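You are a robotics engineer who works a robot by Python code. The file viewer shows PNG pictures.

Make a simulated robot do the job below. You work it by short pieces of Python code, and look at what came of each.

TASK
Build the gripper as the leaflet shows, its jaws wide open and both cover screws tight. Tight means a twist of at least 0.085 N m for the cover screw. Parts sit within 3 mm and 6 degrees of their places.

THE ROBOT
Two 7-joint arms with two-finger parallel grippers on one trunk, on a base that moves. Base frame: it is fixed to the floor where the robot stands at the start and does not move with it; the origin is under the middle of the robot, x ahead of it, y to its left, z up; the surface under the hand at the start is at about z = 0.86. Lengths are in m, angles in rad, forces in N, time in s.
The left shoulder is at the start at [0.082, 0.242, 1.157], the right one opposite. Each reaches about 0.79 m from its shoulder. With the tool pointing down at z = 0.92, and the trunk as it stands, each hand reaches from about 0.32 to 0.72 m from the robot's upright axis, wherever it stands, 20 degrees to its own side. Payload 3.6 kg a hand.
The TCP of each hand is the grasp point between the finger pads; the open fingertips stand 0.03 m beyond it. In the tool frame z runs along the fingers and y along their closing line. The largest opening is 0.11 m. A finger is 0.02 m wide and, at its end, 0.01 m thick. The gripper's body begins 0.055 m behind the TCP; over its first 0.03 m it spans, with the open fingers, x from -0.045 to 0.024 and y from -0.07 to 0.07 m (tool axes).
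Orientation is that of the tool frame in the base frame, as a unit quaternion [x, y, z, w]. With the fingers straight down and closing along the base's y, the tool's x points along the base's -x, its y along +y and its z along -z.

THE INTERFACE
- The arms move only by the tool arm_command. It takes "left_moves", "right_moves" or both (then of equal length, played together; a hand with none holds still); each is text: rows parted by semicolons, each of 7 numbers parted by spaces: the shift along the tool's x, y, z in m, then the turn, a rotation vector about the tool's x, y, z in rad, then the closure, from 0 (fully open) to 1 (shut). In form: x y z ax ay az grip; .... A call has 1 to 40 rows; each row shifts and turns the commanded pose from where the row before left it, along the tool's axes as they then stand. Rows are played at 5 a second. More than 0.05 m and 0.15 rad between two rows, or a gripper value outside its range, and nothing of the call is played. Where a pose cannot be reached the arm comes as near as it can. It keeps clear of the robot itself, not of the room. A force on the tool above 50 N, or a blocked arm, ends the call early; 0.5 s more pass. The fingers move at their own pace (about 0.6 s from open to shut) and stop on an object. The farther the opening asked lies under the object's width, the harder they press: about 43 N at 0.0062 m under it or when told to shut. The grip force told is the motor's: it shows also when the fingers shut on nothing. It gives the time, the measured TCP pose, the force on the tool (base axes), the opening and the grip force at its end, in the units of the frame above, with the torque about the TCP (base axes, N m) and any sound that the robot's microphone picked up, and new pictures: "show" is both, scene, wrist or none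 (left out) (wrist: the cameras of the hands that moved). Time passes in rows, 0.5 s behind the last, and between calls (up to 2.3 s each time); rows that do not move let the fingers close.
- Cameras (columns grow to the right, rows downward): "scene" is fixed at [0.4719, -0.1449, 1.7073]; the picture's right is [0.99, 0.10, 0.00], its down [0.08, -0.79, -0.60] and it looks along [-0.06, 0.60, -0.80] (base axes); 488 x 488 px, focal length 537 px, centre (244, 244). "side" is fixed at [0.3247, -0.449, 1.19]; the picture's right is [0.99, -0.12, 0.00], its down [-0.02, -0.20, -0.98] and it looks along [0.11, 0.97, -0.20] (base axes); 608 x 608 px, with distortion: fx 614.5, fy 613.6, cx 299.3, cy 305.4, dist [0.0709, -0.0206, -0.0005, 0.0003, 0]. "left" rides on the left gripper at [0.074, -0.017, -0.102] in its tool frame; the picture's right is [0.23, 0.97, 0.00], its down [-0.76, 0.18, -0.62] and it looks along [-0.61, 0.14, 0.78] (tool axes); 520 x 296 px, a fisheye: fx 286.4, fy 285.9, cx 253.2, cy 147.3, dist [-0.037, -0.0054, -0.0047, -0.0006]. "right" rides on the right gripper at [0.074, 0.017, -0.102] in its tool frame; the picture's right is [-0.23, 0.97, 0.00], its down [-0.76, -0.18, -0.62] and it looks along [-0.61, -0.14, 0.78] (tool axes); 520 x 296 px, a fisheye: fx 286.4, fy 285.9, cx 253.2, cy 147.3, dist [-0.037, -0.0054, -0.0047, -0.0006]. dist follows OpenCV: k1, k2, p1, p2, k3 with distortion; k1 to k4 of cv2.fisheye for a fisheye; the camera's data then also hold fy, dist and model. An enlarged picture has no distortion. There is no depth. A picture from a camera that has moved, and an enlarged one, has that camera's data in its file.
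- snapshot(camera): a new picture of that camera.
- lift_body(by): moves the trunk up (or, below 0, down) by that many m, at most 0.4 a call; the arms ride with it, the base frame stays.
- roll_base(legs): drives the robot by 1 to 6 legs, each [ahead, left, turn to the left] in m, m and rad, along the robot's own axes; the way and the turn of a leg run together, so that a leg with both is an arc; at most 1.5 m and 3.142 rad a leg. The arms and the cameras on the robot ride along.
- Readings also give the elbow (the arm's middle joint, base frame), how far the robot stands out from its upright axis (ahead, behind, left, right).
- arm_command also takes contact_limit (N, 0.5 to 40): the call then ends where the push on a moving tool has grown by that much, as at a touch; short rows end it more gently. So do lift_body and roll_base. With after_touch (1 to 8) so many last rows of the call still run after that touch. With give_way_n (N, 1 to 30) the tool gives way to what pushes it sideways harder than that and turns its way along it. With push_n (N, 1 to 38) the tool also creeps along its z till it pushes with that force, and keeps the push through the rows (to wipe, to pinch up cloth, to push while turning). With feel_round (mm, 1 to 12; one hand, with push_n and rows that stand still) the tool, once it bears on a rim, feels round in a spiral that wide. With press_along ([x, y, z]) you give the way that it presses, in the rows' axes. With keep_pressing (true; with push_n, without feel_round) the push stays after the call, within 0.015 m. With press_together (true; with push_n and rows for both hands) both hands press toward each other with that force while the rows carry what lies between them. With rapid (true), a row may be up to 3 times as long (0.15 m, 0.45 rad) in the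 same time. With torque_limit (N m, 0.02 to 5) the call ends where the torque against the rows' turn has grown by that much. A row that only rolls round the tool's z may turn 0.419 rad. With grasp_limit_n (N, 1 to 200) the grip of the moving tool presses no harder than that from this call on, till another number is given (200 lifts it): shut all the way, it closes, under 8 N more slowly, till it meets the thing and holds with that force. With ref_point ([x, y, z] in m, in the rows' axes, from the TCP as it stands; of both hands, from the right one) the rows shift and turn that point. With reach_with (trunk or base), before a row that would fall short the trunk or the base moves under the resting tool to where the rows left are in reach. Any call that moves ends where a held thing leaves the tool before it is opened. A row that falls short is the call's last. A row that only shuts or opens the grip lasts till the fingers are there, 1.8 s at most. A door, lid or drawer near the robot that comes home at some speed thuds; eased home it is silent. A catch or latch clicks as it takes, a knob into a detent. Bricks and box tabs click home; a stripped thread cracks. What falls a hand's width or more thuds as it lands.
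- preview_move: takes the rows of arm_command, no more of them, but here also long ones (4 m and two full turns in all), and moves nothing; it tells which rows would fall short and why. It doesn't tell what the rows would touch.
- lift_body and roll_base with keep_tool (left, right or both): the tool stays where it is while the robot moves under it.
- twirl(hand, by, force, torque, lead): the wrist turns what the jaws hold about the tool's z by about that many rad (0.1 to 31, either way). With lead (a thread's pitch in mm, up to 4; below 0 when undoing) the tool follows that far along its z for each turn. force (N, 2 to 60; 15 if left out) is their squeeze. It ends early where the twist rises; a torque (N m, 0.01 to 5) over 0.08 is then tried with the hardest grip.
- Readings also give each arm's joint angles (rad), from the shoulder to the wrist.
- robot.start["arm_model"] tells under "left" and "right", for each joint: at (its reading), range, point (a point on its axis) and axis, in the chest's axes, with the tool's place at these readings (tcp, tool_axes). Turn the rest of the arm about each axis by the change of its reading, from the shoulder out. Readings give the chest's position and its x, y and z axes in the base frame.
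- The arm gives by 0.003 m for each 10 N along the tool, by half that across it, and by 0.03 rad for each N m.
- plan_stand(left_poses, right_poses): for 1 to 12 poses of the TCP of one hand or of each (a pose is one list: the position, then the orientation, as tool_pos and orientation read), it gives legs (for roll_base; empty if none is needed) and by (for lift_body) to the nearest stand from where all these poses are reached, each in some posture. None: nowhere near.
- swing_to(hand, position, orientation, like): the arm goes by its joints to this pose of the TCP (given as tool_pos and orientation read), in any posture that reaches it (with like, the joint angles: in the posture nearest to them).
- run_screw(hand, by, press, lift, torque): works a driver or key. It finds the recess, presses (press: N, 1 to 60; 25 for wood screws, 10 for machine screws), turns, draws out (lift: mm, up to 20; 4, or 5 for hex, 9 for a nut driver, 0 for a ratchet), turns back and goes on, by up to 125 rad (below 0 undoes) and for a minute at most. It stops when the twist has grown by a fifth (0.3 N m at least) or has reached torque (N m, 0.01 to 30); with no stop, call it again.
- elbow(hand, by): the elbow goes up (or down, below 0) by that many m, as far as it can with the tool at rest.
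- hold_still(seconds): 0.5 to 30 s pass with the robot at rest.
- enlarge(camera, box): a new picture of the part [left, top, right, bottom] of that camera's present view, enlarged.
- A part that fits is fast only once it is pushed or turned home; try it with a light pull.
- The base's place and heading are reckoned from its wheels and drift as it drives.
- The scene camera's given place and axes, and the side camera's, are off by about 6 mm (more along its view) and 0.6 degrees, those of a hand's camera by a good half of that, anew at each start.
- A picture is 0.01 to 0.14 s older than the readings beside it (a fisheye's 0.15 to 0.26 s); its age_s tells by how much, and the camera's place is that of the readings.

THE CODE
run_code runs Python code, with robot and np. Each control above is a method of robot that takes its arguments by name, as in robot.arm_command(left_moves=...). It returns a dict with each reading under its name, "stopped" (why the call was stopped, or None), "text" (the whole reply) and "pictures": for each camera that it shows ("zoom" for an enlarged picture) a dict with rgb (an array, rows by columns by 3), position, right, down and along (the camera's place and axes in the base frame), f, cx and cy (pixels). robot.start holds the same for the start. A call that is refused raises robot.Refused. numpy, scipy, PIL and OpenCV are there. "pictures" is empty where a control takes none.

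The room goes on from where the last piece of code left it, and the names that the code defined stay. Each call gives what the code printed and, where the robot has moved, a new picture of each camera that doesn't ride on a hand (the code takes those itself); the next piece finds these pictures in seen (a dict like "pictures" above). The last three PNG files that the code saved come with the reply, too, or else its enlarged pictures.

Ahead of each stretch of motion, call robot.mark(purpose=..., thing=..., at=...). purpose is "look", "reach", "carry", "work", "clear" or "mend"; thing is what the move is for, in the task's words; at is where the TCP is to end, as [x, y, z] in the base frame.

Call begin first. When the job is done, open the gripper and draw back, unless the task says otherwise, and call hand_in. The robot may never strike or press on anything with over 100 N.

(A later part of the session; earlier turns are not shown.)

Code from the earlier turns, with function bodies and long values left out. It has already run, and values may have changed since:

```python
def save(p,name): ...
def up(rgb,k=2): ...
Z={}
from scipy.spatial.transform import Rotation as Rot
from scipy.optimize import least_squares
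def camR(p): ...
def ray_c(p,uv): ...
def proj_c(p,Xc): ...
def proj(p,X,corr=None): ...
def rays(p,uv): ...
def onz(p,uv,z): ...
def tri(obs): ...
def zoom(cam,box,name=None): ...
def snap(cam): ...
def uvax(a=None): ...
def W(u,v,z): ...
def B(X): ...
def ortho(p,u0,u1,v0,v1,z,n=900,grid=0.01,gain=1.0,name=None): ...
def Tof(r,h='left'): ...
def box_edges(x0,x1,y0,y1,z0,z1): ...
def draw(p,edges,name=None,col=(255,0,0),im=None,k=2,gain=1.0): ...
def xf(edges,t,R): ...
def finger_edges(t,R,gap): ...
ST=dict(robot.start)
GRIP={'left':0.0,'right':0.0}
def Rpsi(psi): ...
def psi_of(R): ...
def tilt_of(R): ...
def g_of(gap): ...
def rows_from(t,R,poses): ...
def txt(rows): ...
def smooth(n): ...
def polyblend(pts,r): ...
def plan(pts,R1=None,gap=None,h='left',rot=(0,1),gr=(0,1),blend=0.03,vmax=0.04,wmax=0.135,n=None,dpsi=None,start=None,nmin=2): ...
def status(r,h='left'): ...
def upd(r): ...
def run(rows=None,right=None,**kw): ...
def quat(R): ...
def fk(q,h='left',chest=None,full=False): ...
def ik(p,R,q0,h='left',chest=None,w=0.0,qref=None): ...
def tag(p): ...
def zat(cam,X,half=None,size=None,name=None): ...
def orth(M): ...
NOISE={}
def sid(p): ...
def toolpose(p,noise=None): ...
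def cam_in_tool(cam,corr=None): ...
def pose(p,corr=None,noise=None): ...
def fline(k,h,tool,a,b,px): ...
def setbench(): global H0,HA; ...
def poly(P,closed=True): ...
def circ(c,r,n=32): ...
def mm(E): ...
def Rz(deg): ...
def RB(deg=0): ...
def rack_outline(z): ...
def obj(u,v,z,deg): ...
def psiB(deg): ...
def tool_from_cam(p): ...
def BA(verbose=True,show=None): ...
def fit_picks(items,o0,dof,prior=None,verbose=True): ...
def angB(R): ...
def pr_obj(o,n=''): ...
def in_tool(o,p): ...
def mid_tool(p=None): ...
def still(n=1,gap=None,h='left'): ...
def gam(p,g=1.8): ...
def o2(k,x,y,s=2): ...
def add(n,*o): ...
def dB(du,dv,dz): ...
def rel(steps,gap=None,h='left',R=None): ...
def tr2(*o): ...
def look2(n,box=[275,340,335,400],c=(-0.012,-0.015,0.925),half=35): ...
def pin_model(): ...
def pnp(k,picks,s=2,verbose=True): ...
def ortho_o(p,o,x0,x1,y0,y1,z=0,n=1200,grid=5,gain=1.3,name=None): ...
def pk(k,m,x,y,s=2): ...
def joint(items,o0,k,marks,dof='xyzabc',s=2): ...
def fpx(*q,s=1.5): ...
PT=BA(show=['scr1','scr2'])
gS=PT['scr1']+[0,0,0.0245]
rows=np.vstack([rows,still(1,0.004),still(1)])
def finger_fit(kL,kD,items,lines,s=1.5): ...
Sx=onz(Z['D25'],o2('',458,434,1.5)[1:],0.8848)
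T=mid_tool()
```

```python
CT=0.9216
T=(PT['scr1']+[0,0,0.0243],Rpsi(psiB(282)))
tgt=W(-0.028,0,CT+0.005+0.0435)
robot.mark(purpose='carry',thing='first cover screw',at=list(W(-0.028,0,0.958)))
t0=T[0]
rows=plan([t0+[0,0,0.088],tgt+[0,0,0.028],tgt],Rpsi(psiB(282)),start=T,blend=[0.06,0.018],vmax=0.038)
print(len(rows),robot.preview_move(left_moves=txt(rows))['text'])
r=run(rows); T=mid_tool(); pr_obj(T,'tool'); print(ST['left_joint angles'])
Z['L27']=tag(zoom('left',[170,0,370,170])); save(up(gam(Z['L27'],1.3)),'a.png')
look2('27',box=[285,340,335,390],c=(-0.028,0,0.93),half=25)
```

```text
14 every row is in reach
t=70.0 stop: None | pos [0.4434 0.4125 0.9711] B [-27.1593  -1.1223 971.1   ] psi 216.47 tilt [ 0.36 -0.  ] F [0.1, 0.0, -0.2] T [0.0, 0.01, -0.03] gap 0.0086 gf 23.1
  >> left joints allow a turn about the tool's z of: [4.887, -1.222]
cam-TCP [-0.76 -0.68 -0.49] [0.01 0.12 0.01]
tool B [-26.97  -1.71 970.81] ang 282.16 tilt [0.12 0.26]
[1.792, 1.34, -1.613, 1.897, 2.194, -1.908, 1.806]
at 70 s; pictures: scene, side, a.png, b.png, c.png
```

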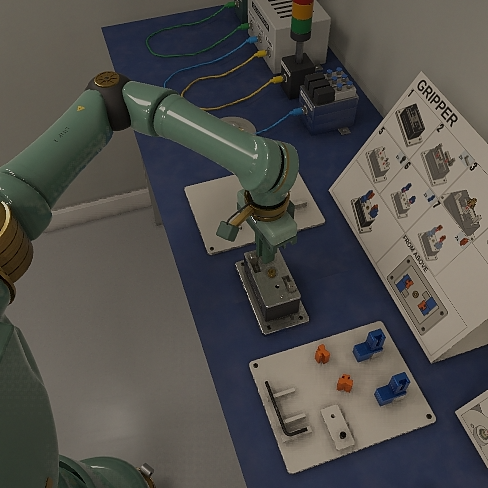

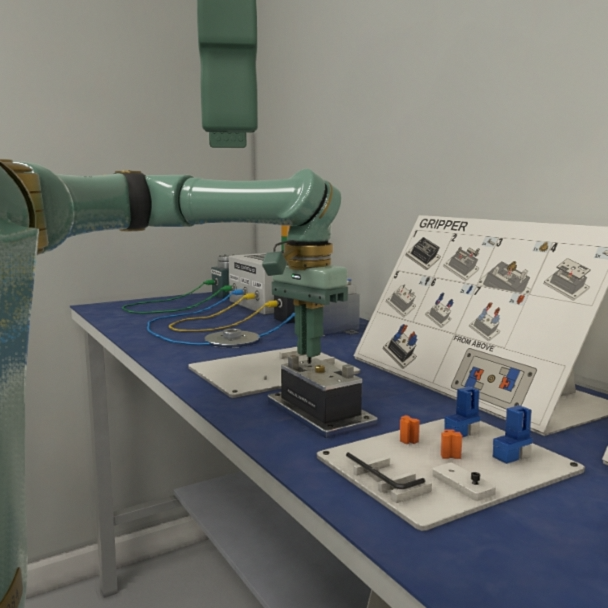

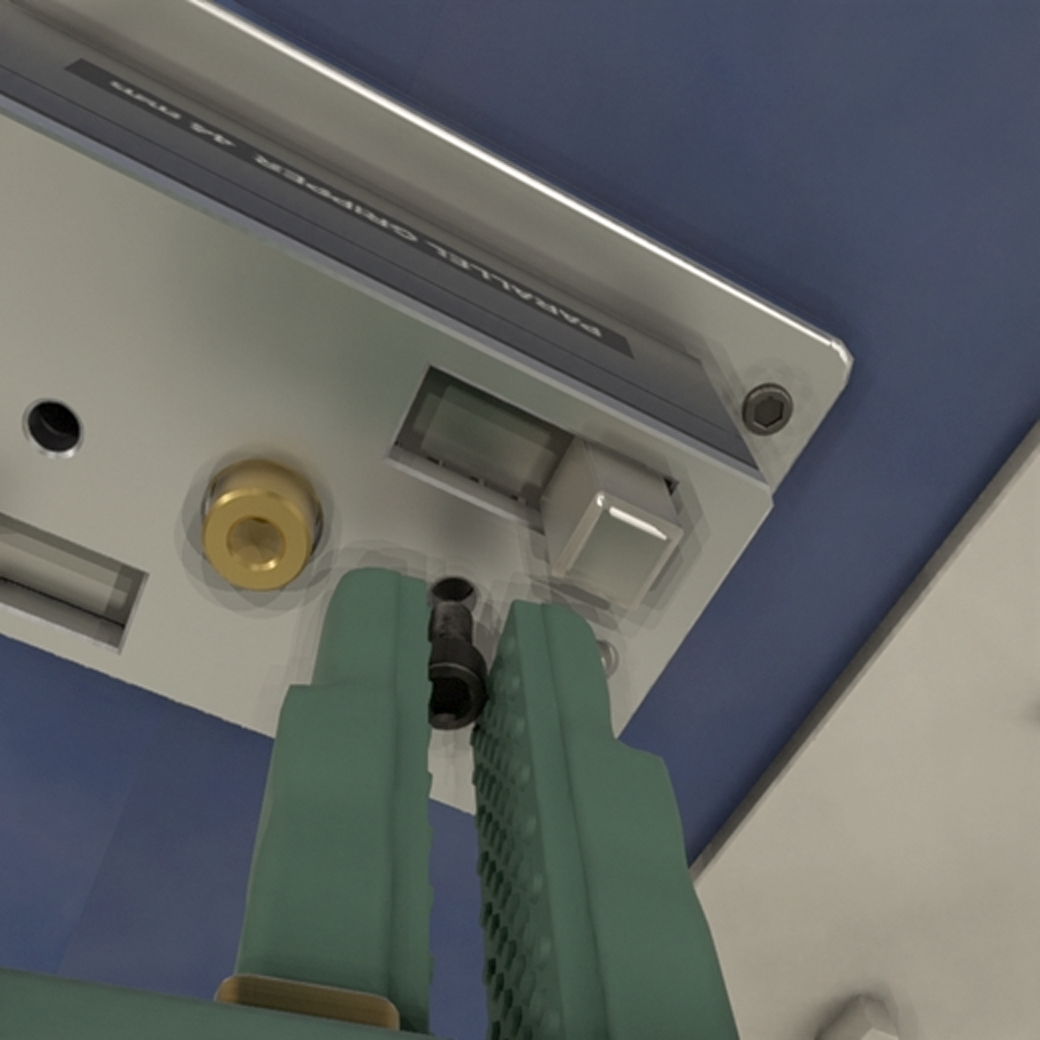

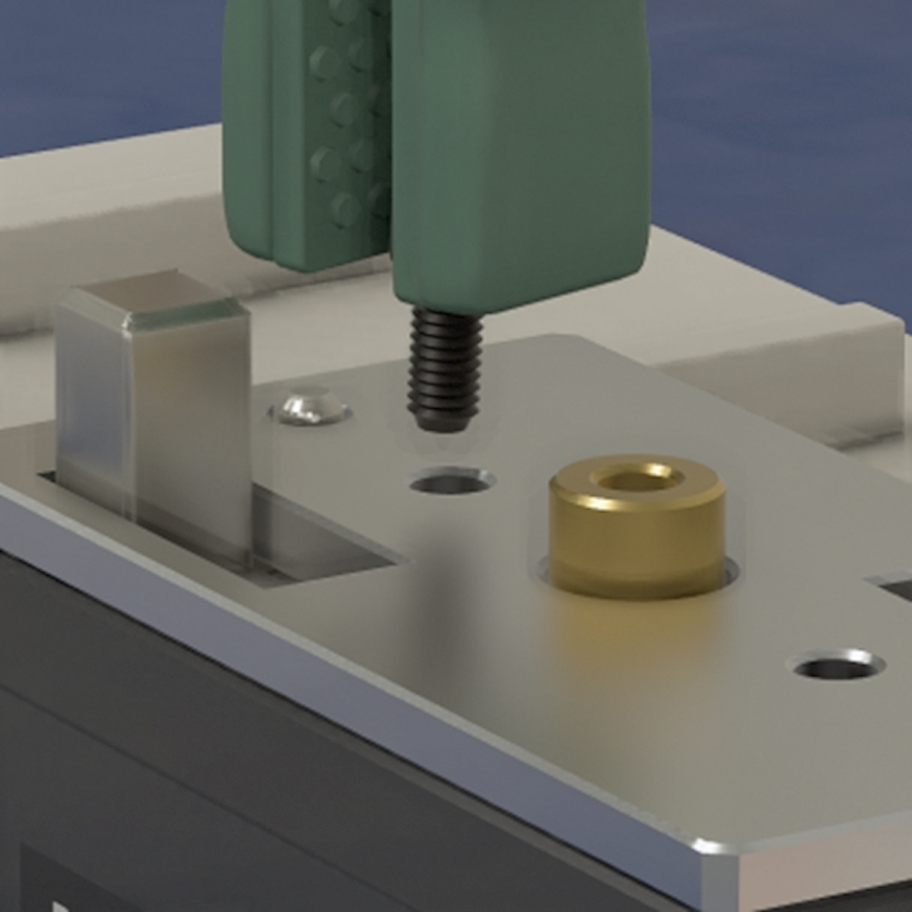

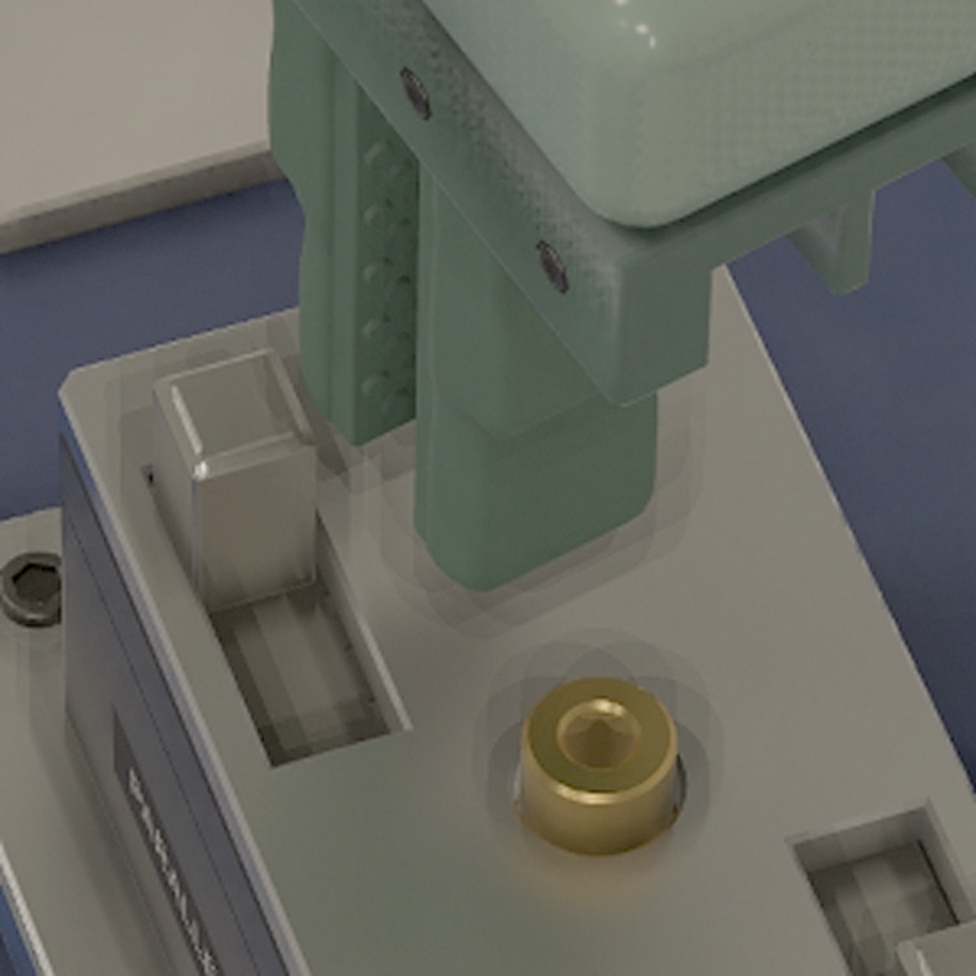

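```python
Z['L27b']=tag(zoom('left',[232,80,292,140])); save(up(gam(Z['L27b'],2.0)),'a.png')
Z['D27b']=zoom('side',[297,347,323,373]); save(up(gam(Z['D27b'],1.6),1.5),'b.png')
PT['cHL']=W(-0.028,0,CT); PT['cHR']=W(0.028,0,CT); PT['hub']=tri([(Z[k],(u,v)) for k,u,v in [o2('D27',637,476,1.5),o2('S27',599,735)]])[0]
for n,q in {'cs1':[o2('D27',266,587,1.5),o2('S27',272,768)],'cs2':[o2('D27',411,560,1.5),o2('S27',413,729)],'cs3':[o2('D27',863,578,1.5),o2('S27',786,841)]}.items():
    PT[n]=tri([(Z[k],(u,v)) for k,u,v in q])[0]; print(n,B(PT[n])*1e3)
print(B(PT['hub'])*1e3, B(onz(Z['D27'],o2('',453,481,1.5)[1:],CT))*1e3)
for n,X in {'cs1':(-11.1,-27.7),'cs2':(-11.1,-13.8),'cs3':(11.1,13.8),'cs4':(11.1,27.7)}.items(): PT[n]=W((X[0]-0.15)/1000,(X[1]+0.1)/1000,CT)
T=pnp('L27',[('cHR',54,428),('hub',256,542),('cs1',429,365),('cs2',387,457),('cs3',149,573),('cs4',120,653),('pl_FL',768,410)]); pr_obj(T,'tool')
```

```text
cs1 [-11.3877 -27.1811 921.6306]
cs2 [-11.3197 -13.7279 921.6288]
cs3 [ 11.2728  13.943  921.6711]
[ -0.1753   0.0782 929.2736] [-27.7792   0.33   921.6   ]
pnp res [-0.4 -0.9  0.6  0.3  0.3 -3.  -2.1  1.6  0.5 -0.5  0.1  0.5  0.2  1.6] true-TCP [-0.54 -1.16  1.63] [ 0.03  0.06 -0.02]
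tool B [-26.32  -2.09 972.73] ang 282.13 tilt [0.1  0.29]
at 70 s; pictures: a.png, b.png
```

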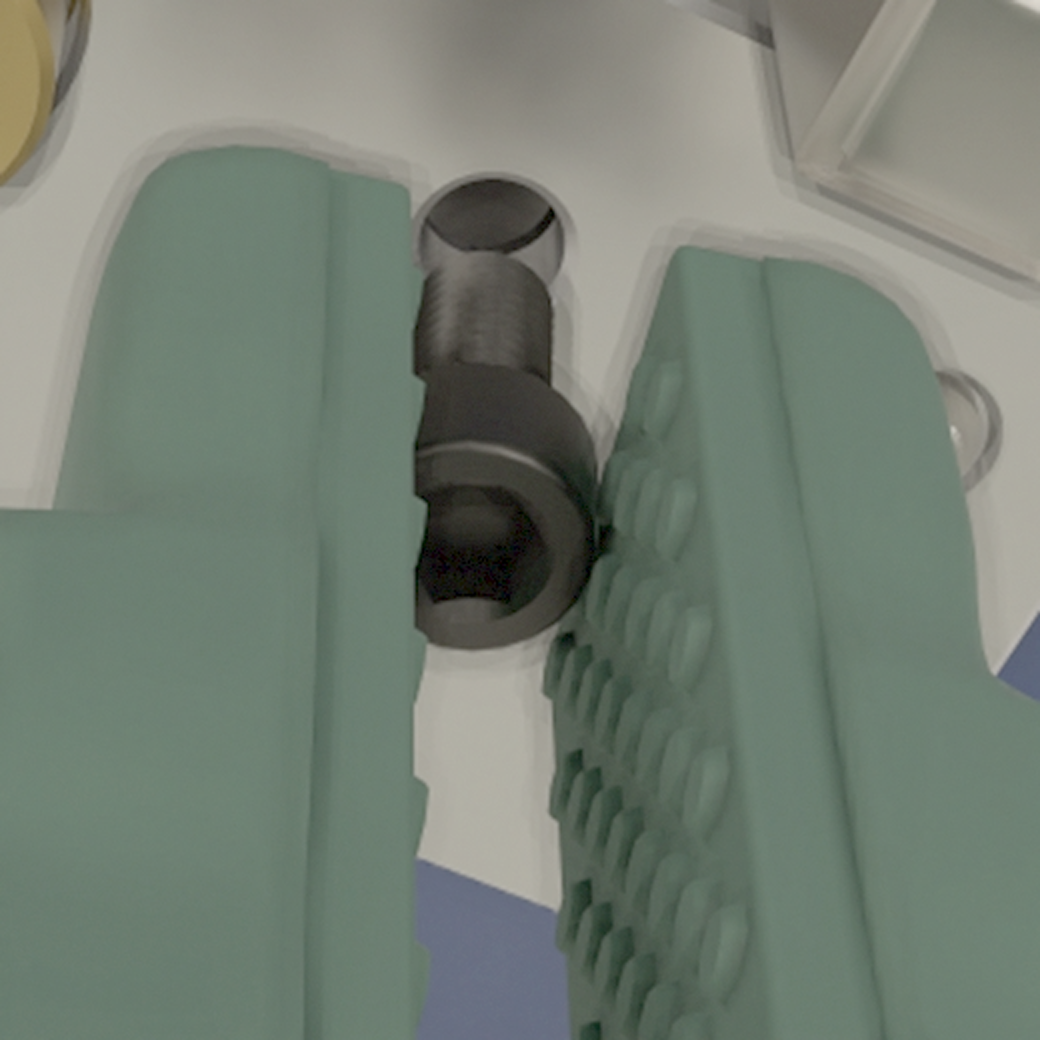

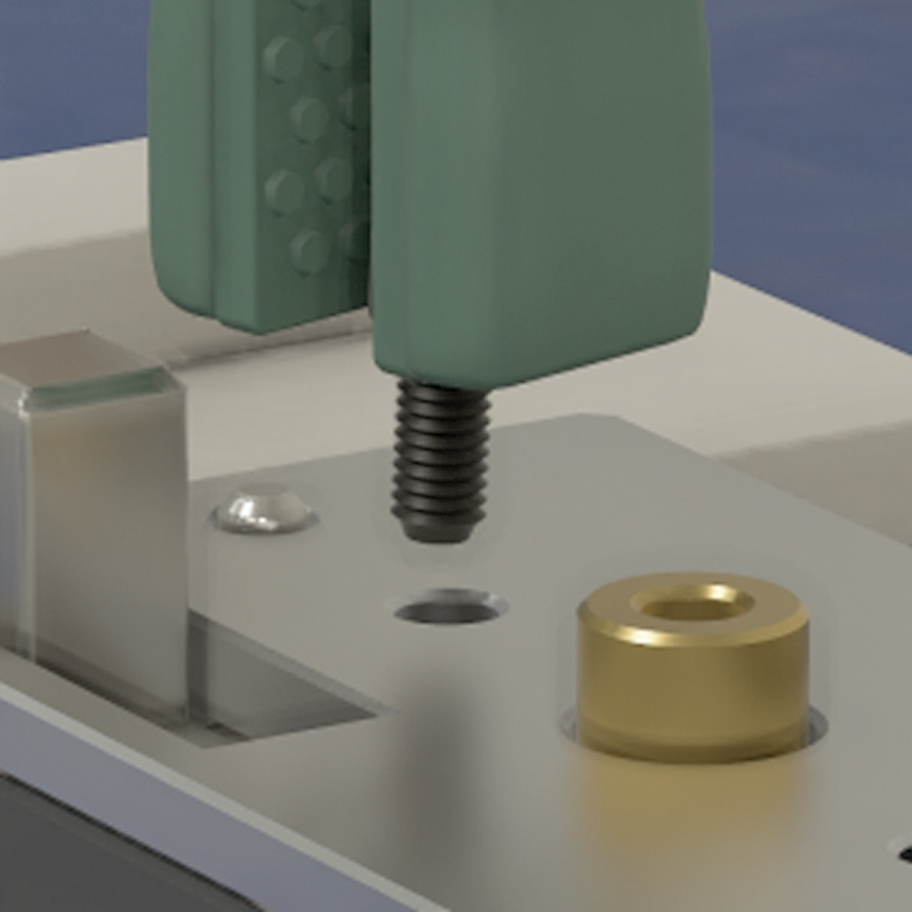

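```python
def screw_model(L): return mm(circ((0,0,0),5)+circ((0,0,-6),5)+circ((0,0,-6-L+1.2),3)+circ((0,0,-6-L),2.1))
for L in (12,14,16):
    it=[pk('L27b',(0,0,0),477,547),pk('L27b',(0,0,-6-L+1.2),483,313),pk('D27b',(0,0,-6-L),438,533,1.5),(Z['D27b'],((0,0,-6),(0,0,-20)),fpx((445,395),(439,505)))]
    os_=fit_picks(it,obj(-27,-1,947,0),'xyzab'); pr_obj(os_,'L=%d'%L); print('  tip',B(os_[0]+os_[1]@[0,0,-(6+L)/1000])*1e3,'in tool',in_tool(os_,Z['L27b'])[0]*1e3)
    if L==14: o14=os_
print(B(onz(Z['L27b'],o2('',491,245)[1:],CT))*1e3)
draw(Z['L27b'],xf(screw_model(14),*o14)+xf(mm(circ((0,0,0),3.85)),PT['cHL'],np.eye(3)),'a.png',gain=2);
```

```text
res [ 0.7 -0.4  6.9 -4.   0.4 -2.4  6.4  1.7]
L=12 B [-27.84   1.85 944.58] ang 359.98 tilt [0.27 7.66]
  tip [-27.9266  -0.5587 926.7387] in tool [-4.0421  0.7356 28.1678]
res [ 0.5 -0.3  7.7 -4.   0.7 -1.7  2.9  1.3]
L=14 B [-27.28   0.79 946.56] ang 359.93 tilt [2.25 3.55]
  tip [-28.0629  -0.4447 926.6174] in tool [-2.9025  0.4005 26.1767]
res [ 0.1 -0.1  8.3 -3.2  1.4 -1.1  0.5  1.4]
L=16 B [-26.73  -0.18 948.45] ang 359.99 tilt [3.83 0.24]
  tip [-28.2047  -0.277  926.4951] in tool [-1.839   0.0689 24.2905]
[-27.9608  -0.0124 921.6   ]
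at 70 s; pictures: a.png
```

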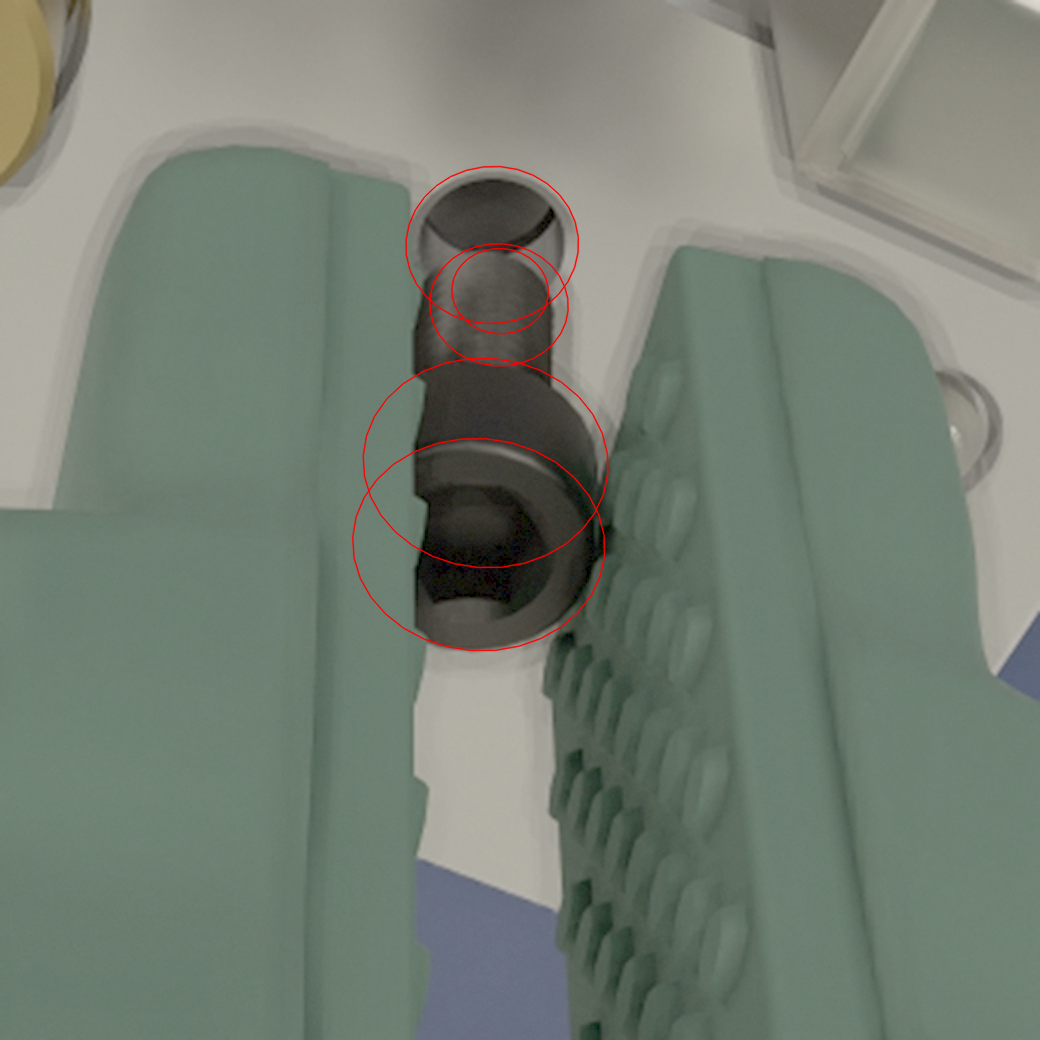

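```python
r=run(rel([(-0.6,0.6,-2)]+[(0,0,-2)]*7),contact_limit=4)
T=mid_tool()
Z['L28']=tag(zoom('left',[170,0,370,170])); save(up(gam(Z['L28'],1.3)),'a.png')
Z['L28b']=tag(zoom('left',[232,80,292,140])); save(up(gam(Z['L28b'],2.0)),'c.png')
Z['D28']=zoom('side',[295,347,325,377]); save(up(gam(Z['D28'],1.6),1.5),'b.png')
```

```text
t=71.9 stop: None | pos [0.4439 0.412  0.9568] B [-26.4978  -0.8726 956.8   ] psi 216.36 tilt [ 0.36 -0.  ] F [0.7, 0.5, 0.2] T [0.0, -0.02, 0.0] gap 0.0087 gf 23.1
  >> left joints allow a turn about the tool's z of: [4.887, -1.222]
cam-TCP [-1.32  0.4  -0.97] [ 0.09 -0.03  0.04]
at 72 s; pictures: scene, side, a.png, c.png, b.png
```

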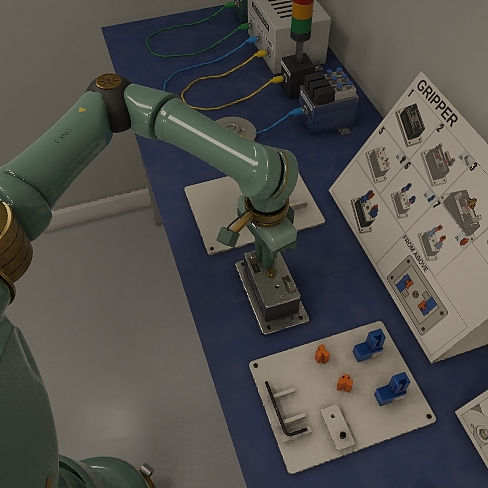

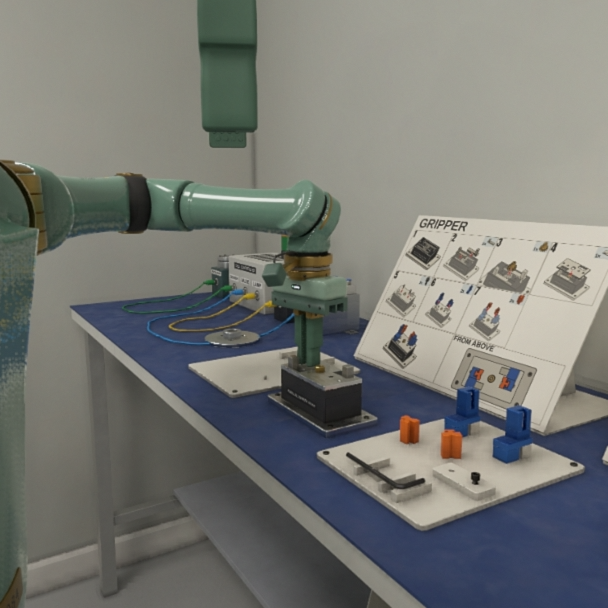

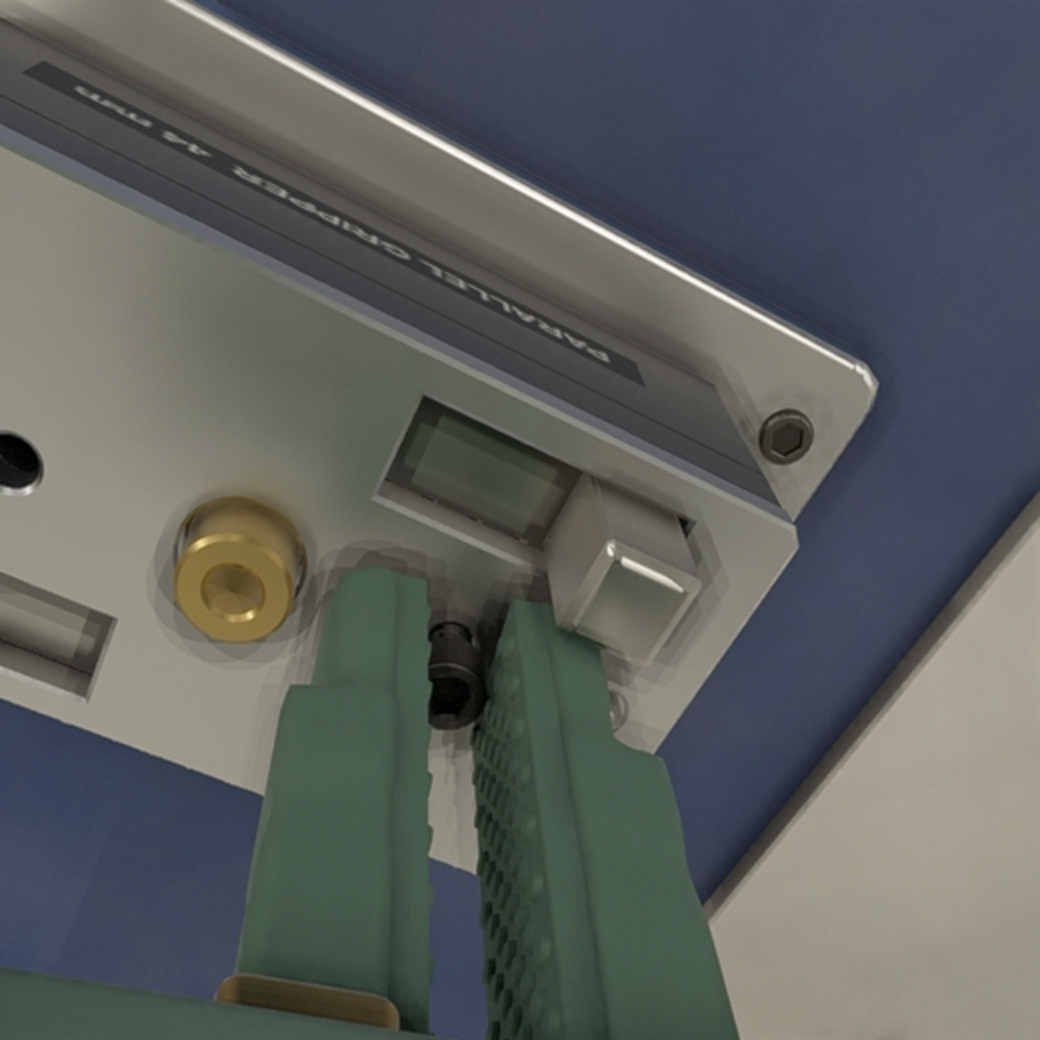

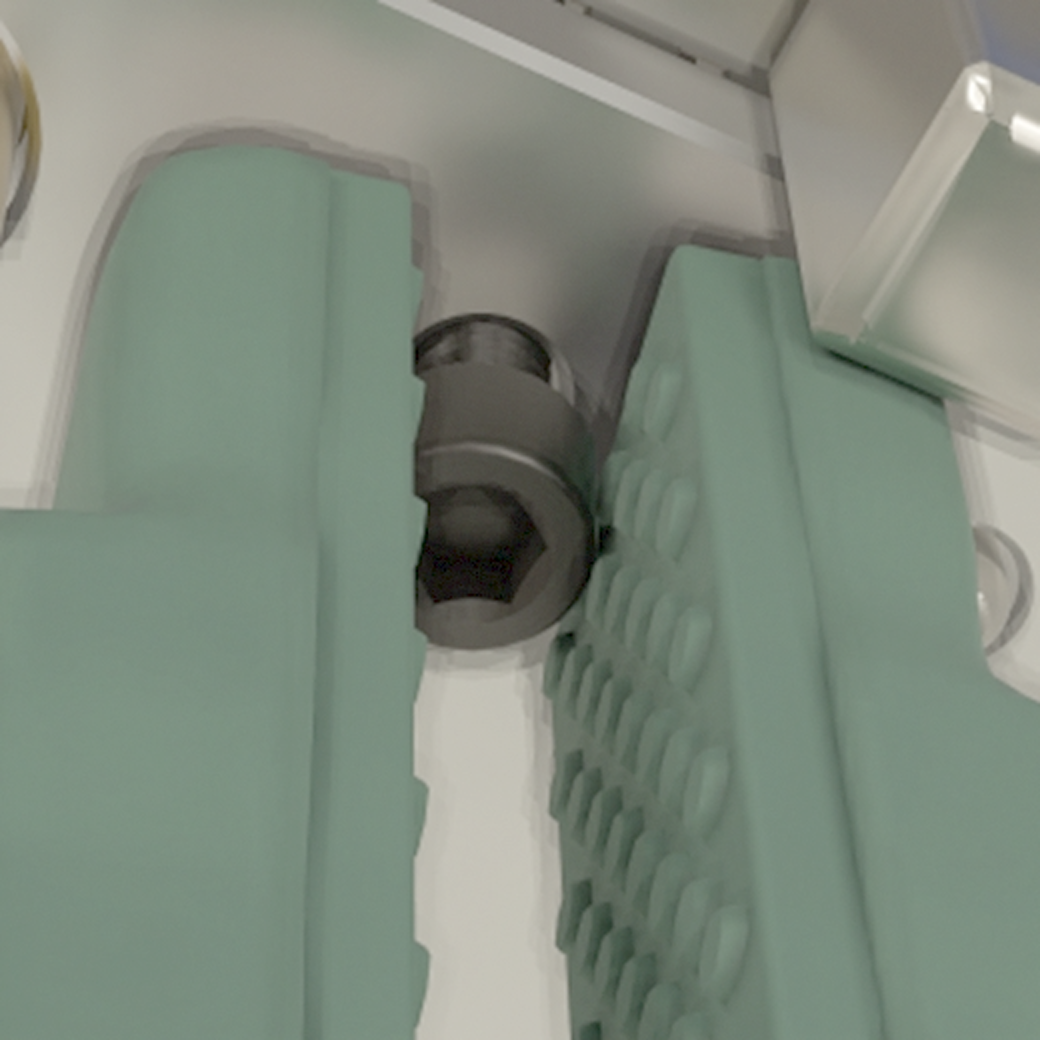

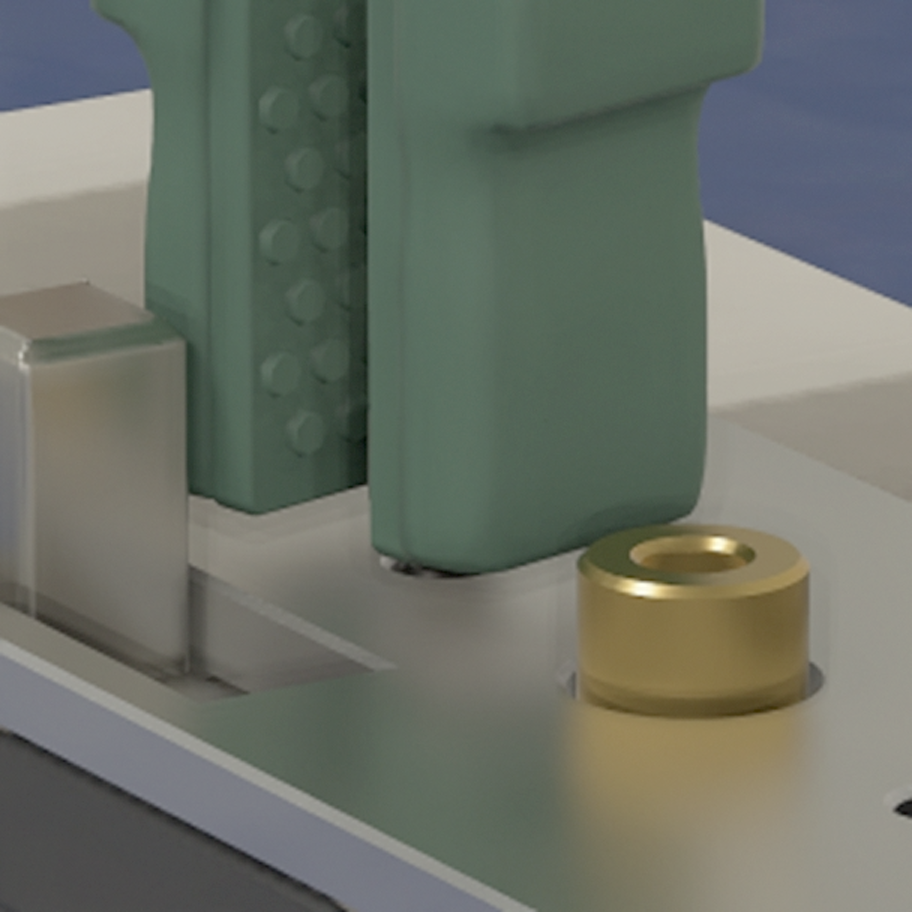

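```python
T=pnp('L28',[('hub',233,592),('cs1',423,394),('cs2',371,498),('cs3',118,619),('cs4',87,703),('pl_FL',787,437)]); pr_obj(T,'tool')
def on_axis(p,uv,P):
    t,d=rays(p,uv); d=d[0]
    A=np.c_[d,-np.array([0,0,1.])]; s,*_=np.linalg.lstsq(A,np.r_[P[:2],0]-t,rcond=None); X=t+d*s[0]
    return X
X=on_axis(Z['L28b'],o2('',477,547)[1:],PT['cHL']); print('head top',B(X)*1e3,'in tool',(X-T[0])@T[1]*1e3)
draw(Z['L28b'],xf(screw_model(16),X,np.eye(3))+xf(mm(circ((0,0,0),3.85)),PT['cHL'],np.eye(3)),'a.png',gain=2);
```

```text
pnp res [ 0.2 -0.9 -0.8 -1.7 -0.1  0.8  0.3 -0.1  0.4  1.2  0.1  0.9] true-TCP [-0.76  1.14 -0.43] [ 0.07 -0.03  0.03]
tool B [-27.85  -1.09 956.37] ang 282.08 tilt [0.1  0.38]
head top [-27.8482   0.0784 933.5333] in tool [-1.0059 -0.1743 22.842 ]
at 72 s; pictures: a.png
```

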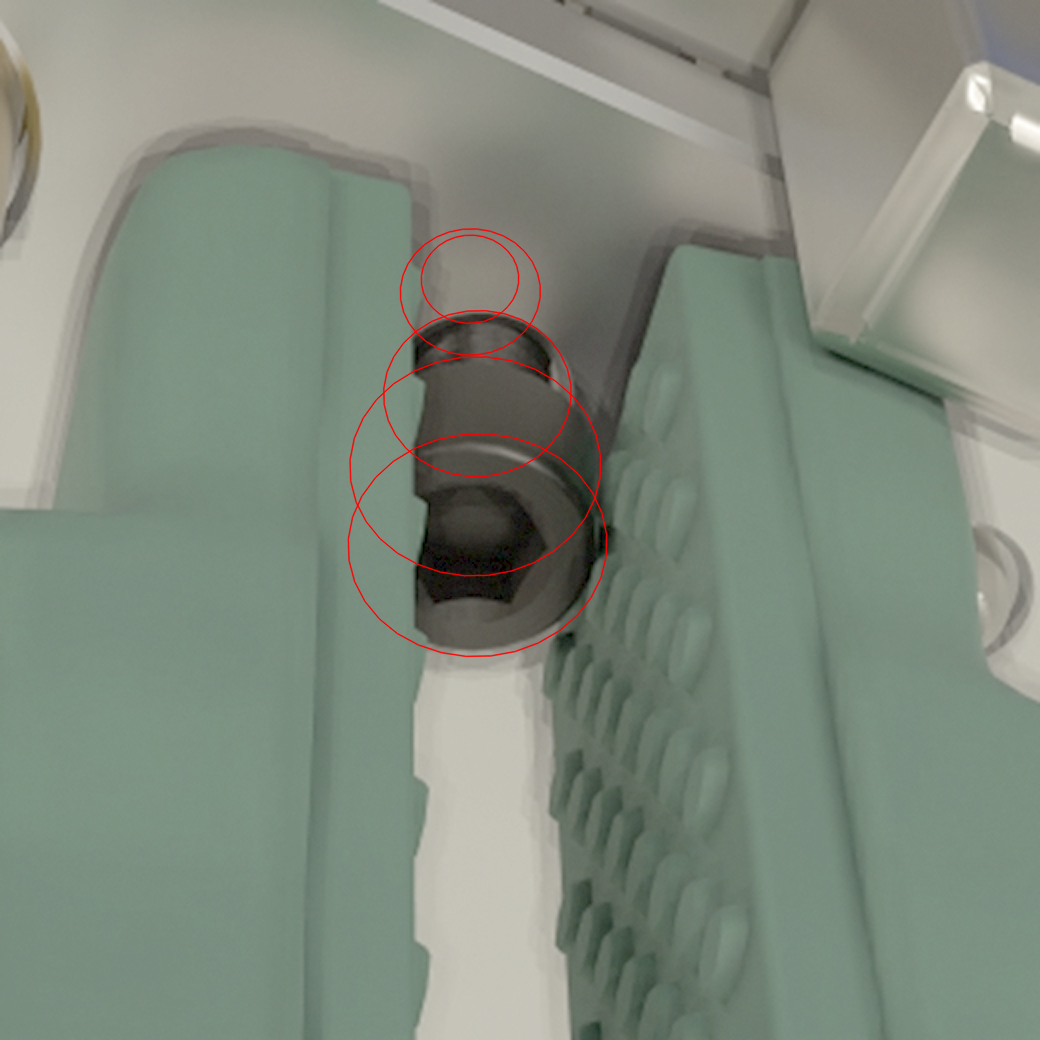

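```python
r=run(rel([(0,0,-1)]*4),contact_limit=3)
T=mid_tool()
Z['L29']=tag(zoom('left',[170,0,370,170])); save(up(gam(Z['L29'],1.3)),'a.png')
Z['D29']=zoom('side',[295,347,325,377]); save(up(gam(Z['D29'],1.6),1.5),'b.png')
```

```text
t=72.9 stop: stopped in row 2 (left hand): the force on the tool changed by as much as was asked; the commanded pose now lies on the row's line, as far along as the tool got | pos [0.444  0.412  0.9569] B [-26.4566  -0.7814 956.9   ] psi 216.36 tilt [ 0.25 -0.04] F [-1.6, -0.3, 2.1] T [0.02, -0.02, -0.01] gap 0.0086 gf 22.9
  >> left joints allow a turn about the tool's z of: [4.887, -1.222] / stopped in row 2 (left hand): the force on the tool changed by as much as was asked; the commanded pose now lies on the row's line, as far along as the tool got
cam-TCP [-1.42  0.42 -1.06] [ 0.08 -0.08  0.05]
at 73 s; pictures: scene, side, a.png, b.png
```

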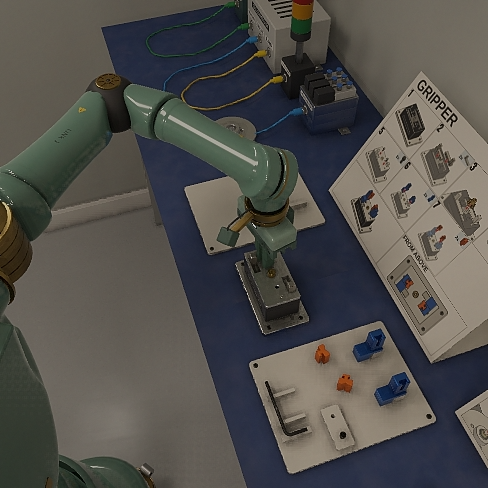

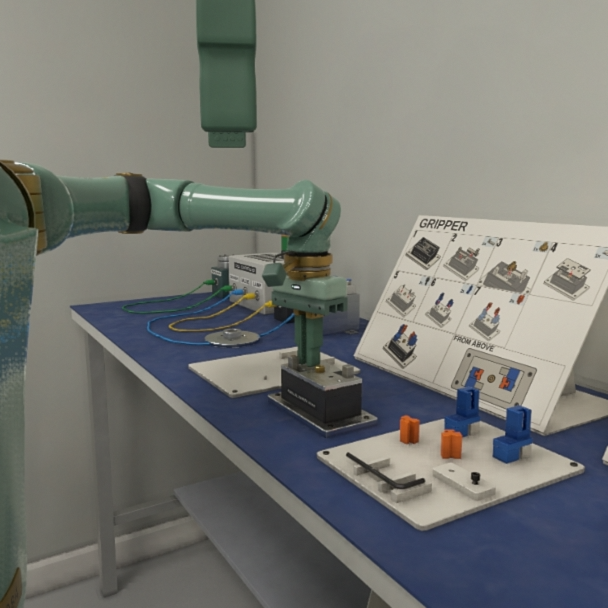

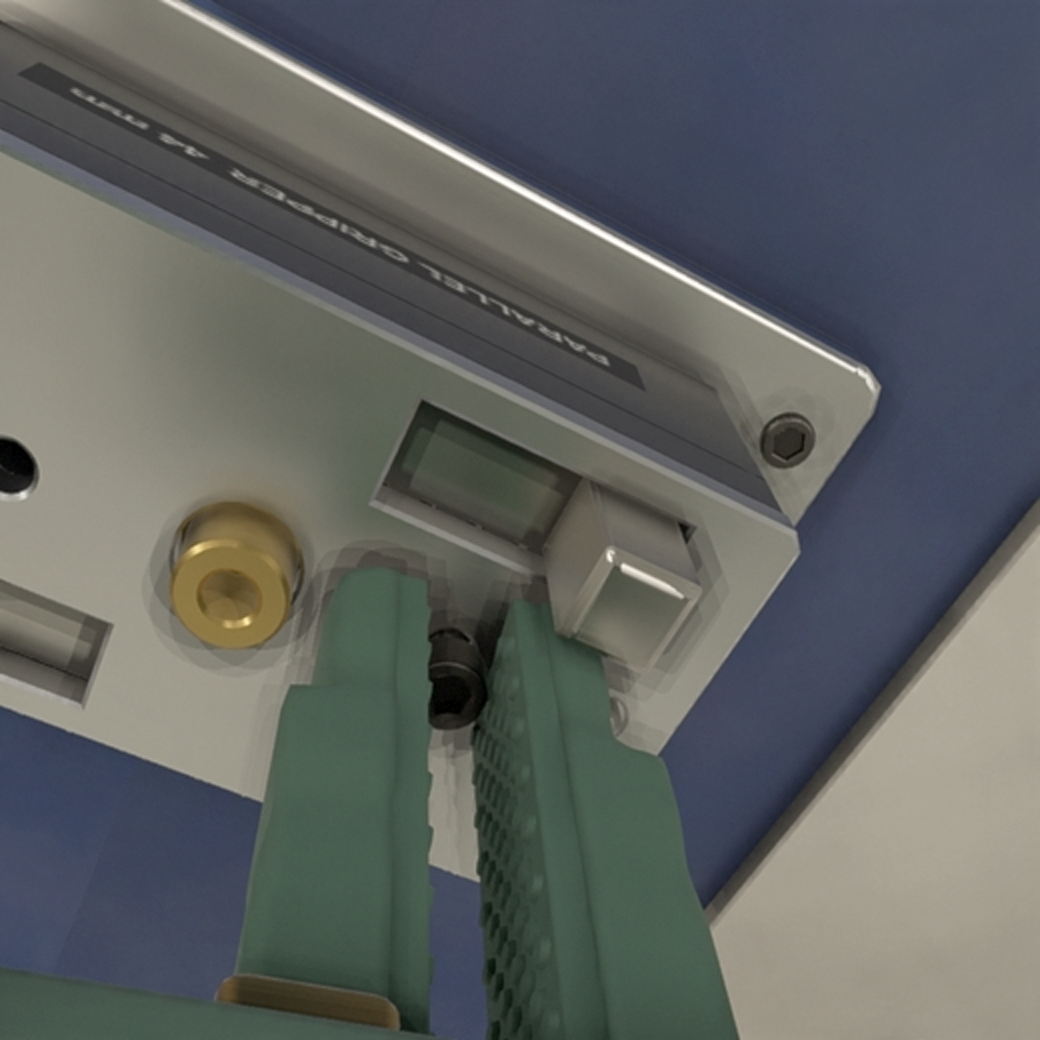

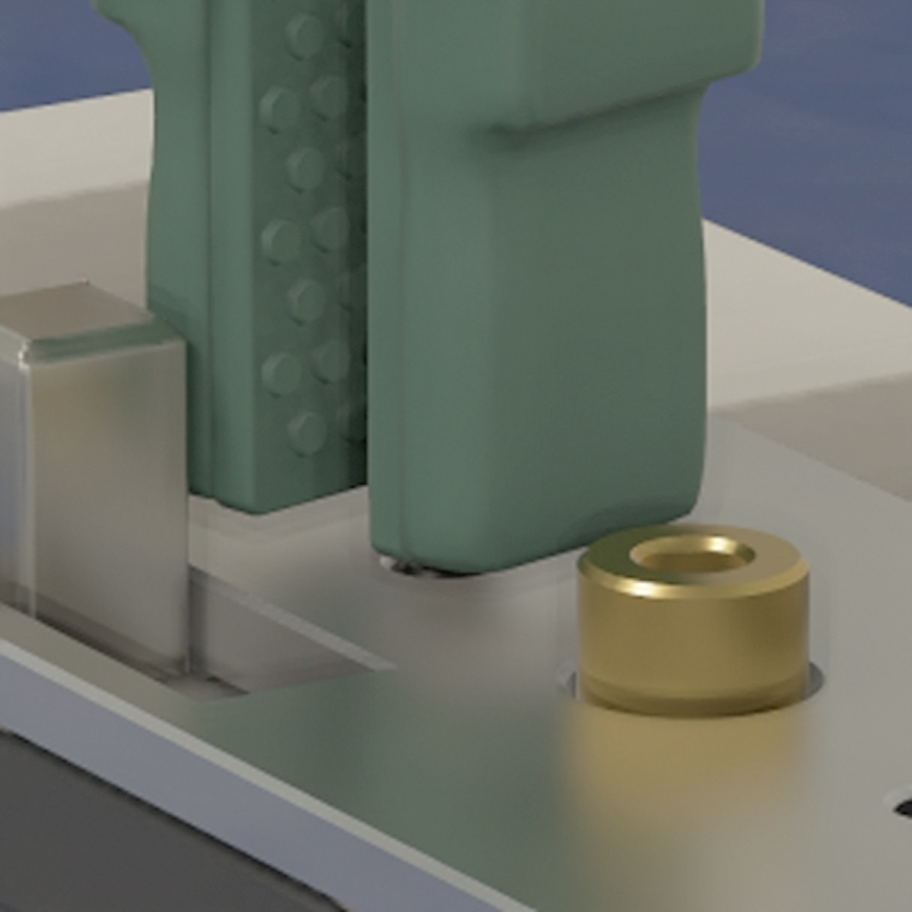

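```python
T=pnp('L29',[('hub',230,598),('cs1',422,398),('cs2',369,504),('cs3',112,624),('cs4',82,708),('pl_FL',789,440)]); pr_obj(T,'tool')
X=on_axis(Z['L28b'],o2('',477,547)[1:],PT['cHL'])
Z['L29b']=tag(zoom('left',[232,80,292,140]))
X=on_axis(Z['L29b'],o2('',477,547)[1:],PT['cHL']); print('head top',B(X)*1e3,'in tool',(X-T[0])@T[1]*1e3)
def clearance(theta,gap,off=(0,0)):
    # right screw at origin; obstacles in mm
    e=np.array([np.cos(np.radians(theta)),np.sin(np.radians(theta))]); n=np.array([-e[1],e[0]])
    s=np.linspace(0,1,41); pts=[]
    for sg in(1,-1):
        for a,b in[((0,-10),(10,-10)),((10,-10),(10,10)),((10,10),(0,10)),((0,10),(0,-10))]:
            q=np.outer(1-s,a)+np.outer(s,b); pts.append(sg*np.outer(q[:,0]+gap/2,e)+np.outer(q[:,1],n))
    P=np.vstack(pts)+off
    d=np.maximum(np.abs(P-[12,20.6])-6,0); dp=np.linalg.norm(d,axis=1).min()
    return dp,np.linalg.norm(P-[-28,0],axis=1).min()-6.5,np.linalg.norm(P-[22,0],axis=1).min()-3
for th in [18,15,12,8,-25,-60,-64,-68,-72]: print(th,np.round(clearance(th,9),1),np.round(clearance(th,13),1))
```

```text
pnp res [-0.1 -1.1 -1.1 -1.9 -0.1  0.1  1.   0.3  0.6  1.8 -0.1  1.2] true-TCP [-0.81  1.43 -2.42] [ 0.07 -0.06  0.04]
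tool B [-28.09  -0.93 954.48] ang 282.09 tilt [0.1 0.3]
head top [-27.9868   0.0068 932.0294] in tool [-0.7842 -0.2364 22.4599]
18 [0.6 5.6 3.4] [0.  3.6 1.4]
15 [1.2 6.  3.8] [0.7 4.  1.8]
12 [1.8 6.4 4. ] [1.4 4.4 2. ]
8 [2.7 6.7 4.3] [2.4 4.7 2.3]
-25 [6.9 4.5 2.4] [8.2 2.6 0.4]
-60 [2.5 7.7 6.1] [2.5 7.7 6.1]
-64 [1.8 8.7 6.8] [1.8 8.7 6.8]
-68 [1.  9.5 7.4] [1.  9.5 7.4]
-72 [ 0.2 10.1  7.9] [ 0.2 10.1  7.9]
at 73 s; pictures: 300_zoom.png
```

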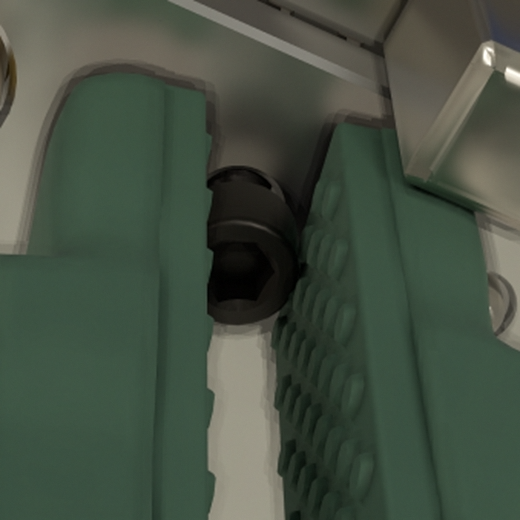

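```python
robot.mark(purpose='work',thing='first cover screw',at=list(W(-0.028,0,0.9545)))
gq=GRIP['left']; a=np.radians(70)/9
rows=np.array([[0,0,0.00008,0,0,a,gq]]*9)
r=run(rows,ref_point=[-0.0008,-0.0002,0.0],torque_limit=0.15)
GO=g_of(0.013); GC=g_of(0.005)
def roll(deg,g,n=4):
    w=np.array([0.8,1.2,1.2,0.8]) if n==4 else np.ones(n); w=w/w.sum()
    if np.radians(abs(deg))*w.max()>0.415: w=np.ones(n)/n
    return np.array([[0,0,0,0,0,np.radians(deg)*k,g] for k in w])
def gr(g): return np.array([[0,0,0,0,0,0,g]],float)
def sh(x,y,z,g): return np.array([[x/1000,y/1000,z/1000,0,0,0,g]])
if r['stopped'] is None:
    r=run(np.vstack([gr(GO),sh(-0.8,-0.2,-0.7,GO),roll(-70,GO),gr(GO)]))
def shot(n):
    Z['L'+n]=tag(zoom('left',[170,0,370,170])); Z['L'+n+'b']=tag(zoom('left',[232,80,292,140])); Z['D'+n]=zoom('side',[295,347,325,377])
    save(up(gam(Z['L'+n],1.3)),'a.png'); save(up(gam(Z['L'+n+'b'],2.0)),'b.png'); save(up(gam(Z['D'+n],1.6),1.5),'c.png')
shot('30')
```

```text
t=75.0 stop: None | pos [0.4424 0.415  0.9553] B [-29.8493  -1.0042 955.3   ] psi 146.54 tilt [0.13 0.44] F [0.2, 3.7, 2.2] T [0.02, -0.01, 0.02] gap 0.0086 gf 22.6
  >> left joints allow a turn about the tool's z of: [3.665, -2.443]
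t=77.8 stop: None | pos [0.444  0.4131 0.9558] B [-27.459   -0.3285 955.8   ] psi 216.83 tilt [0.22 0.43] F [0.5, 0.2, 0.0] T [-0.02, 0.03, 0.0] gap 0.0127 gf 0.0
  >> left joints allow a turn about the tool's z of: [4.887, -1.222]
at 78 s; pictures: scene, side, a.png, b.png, c.png
```

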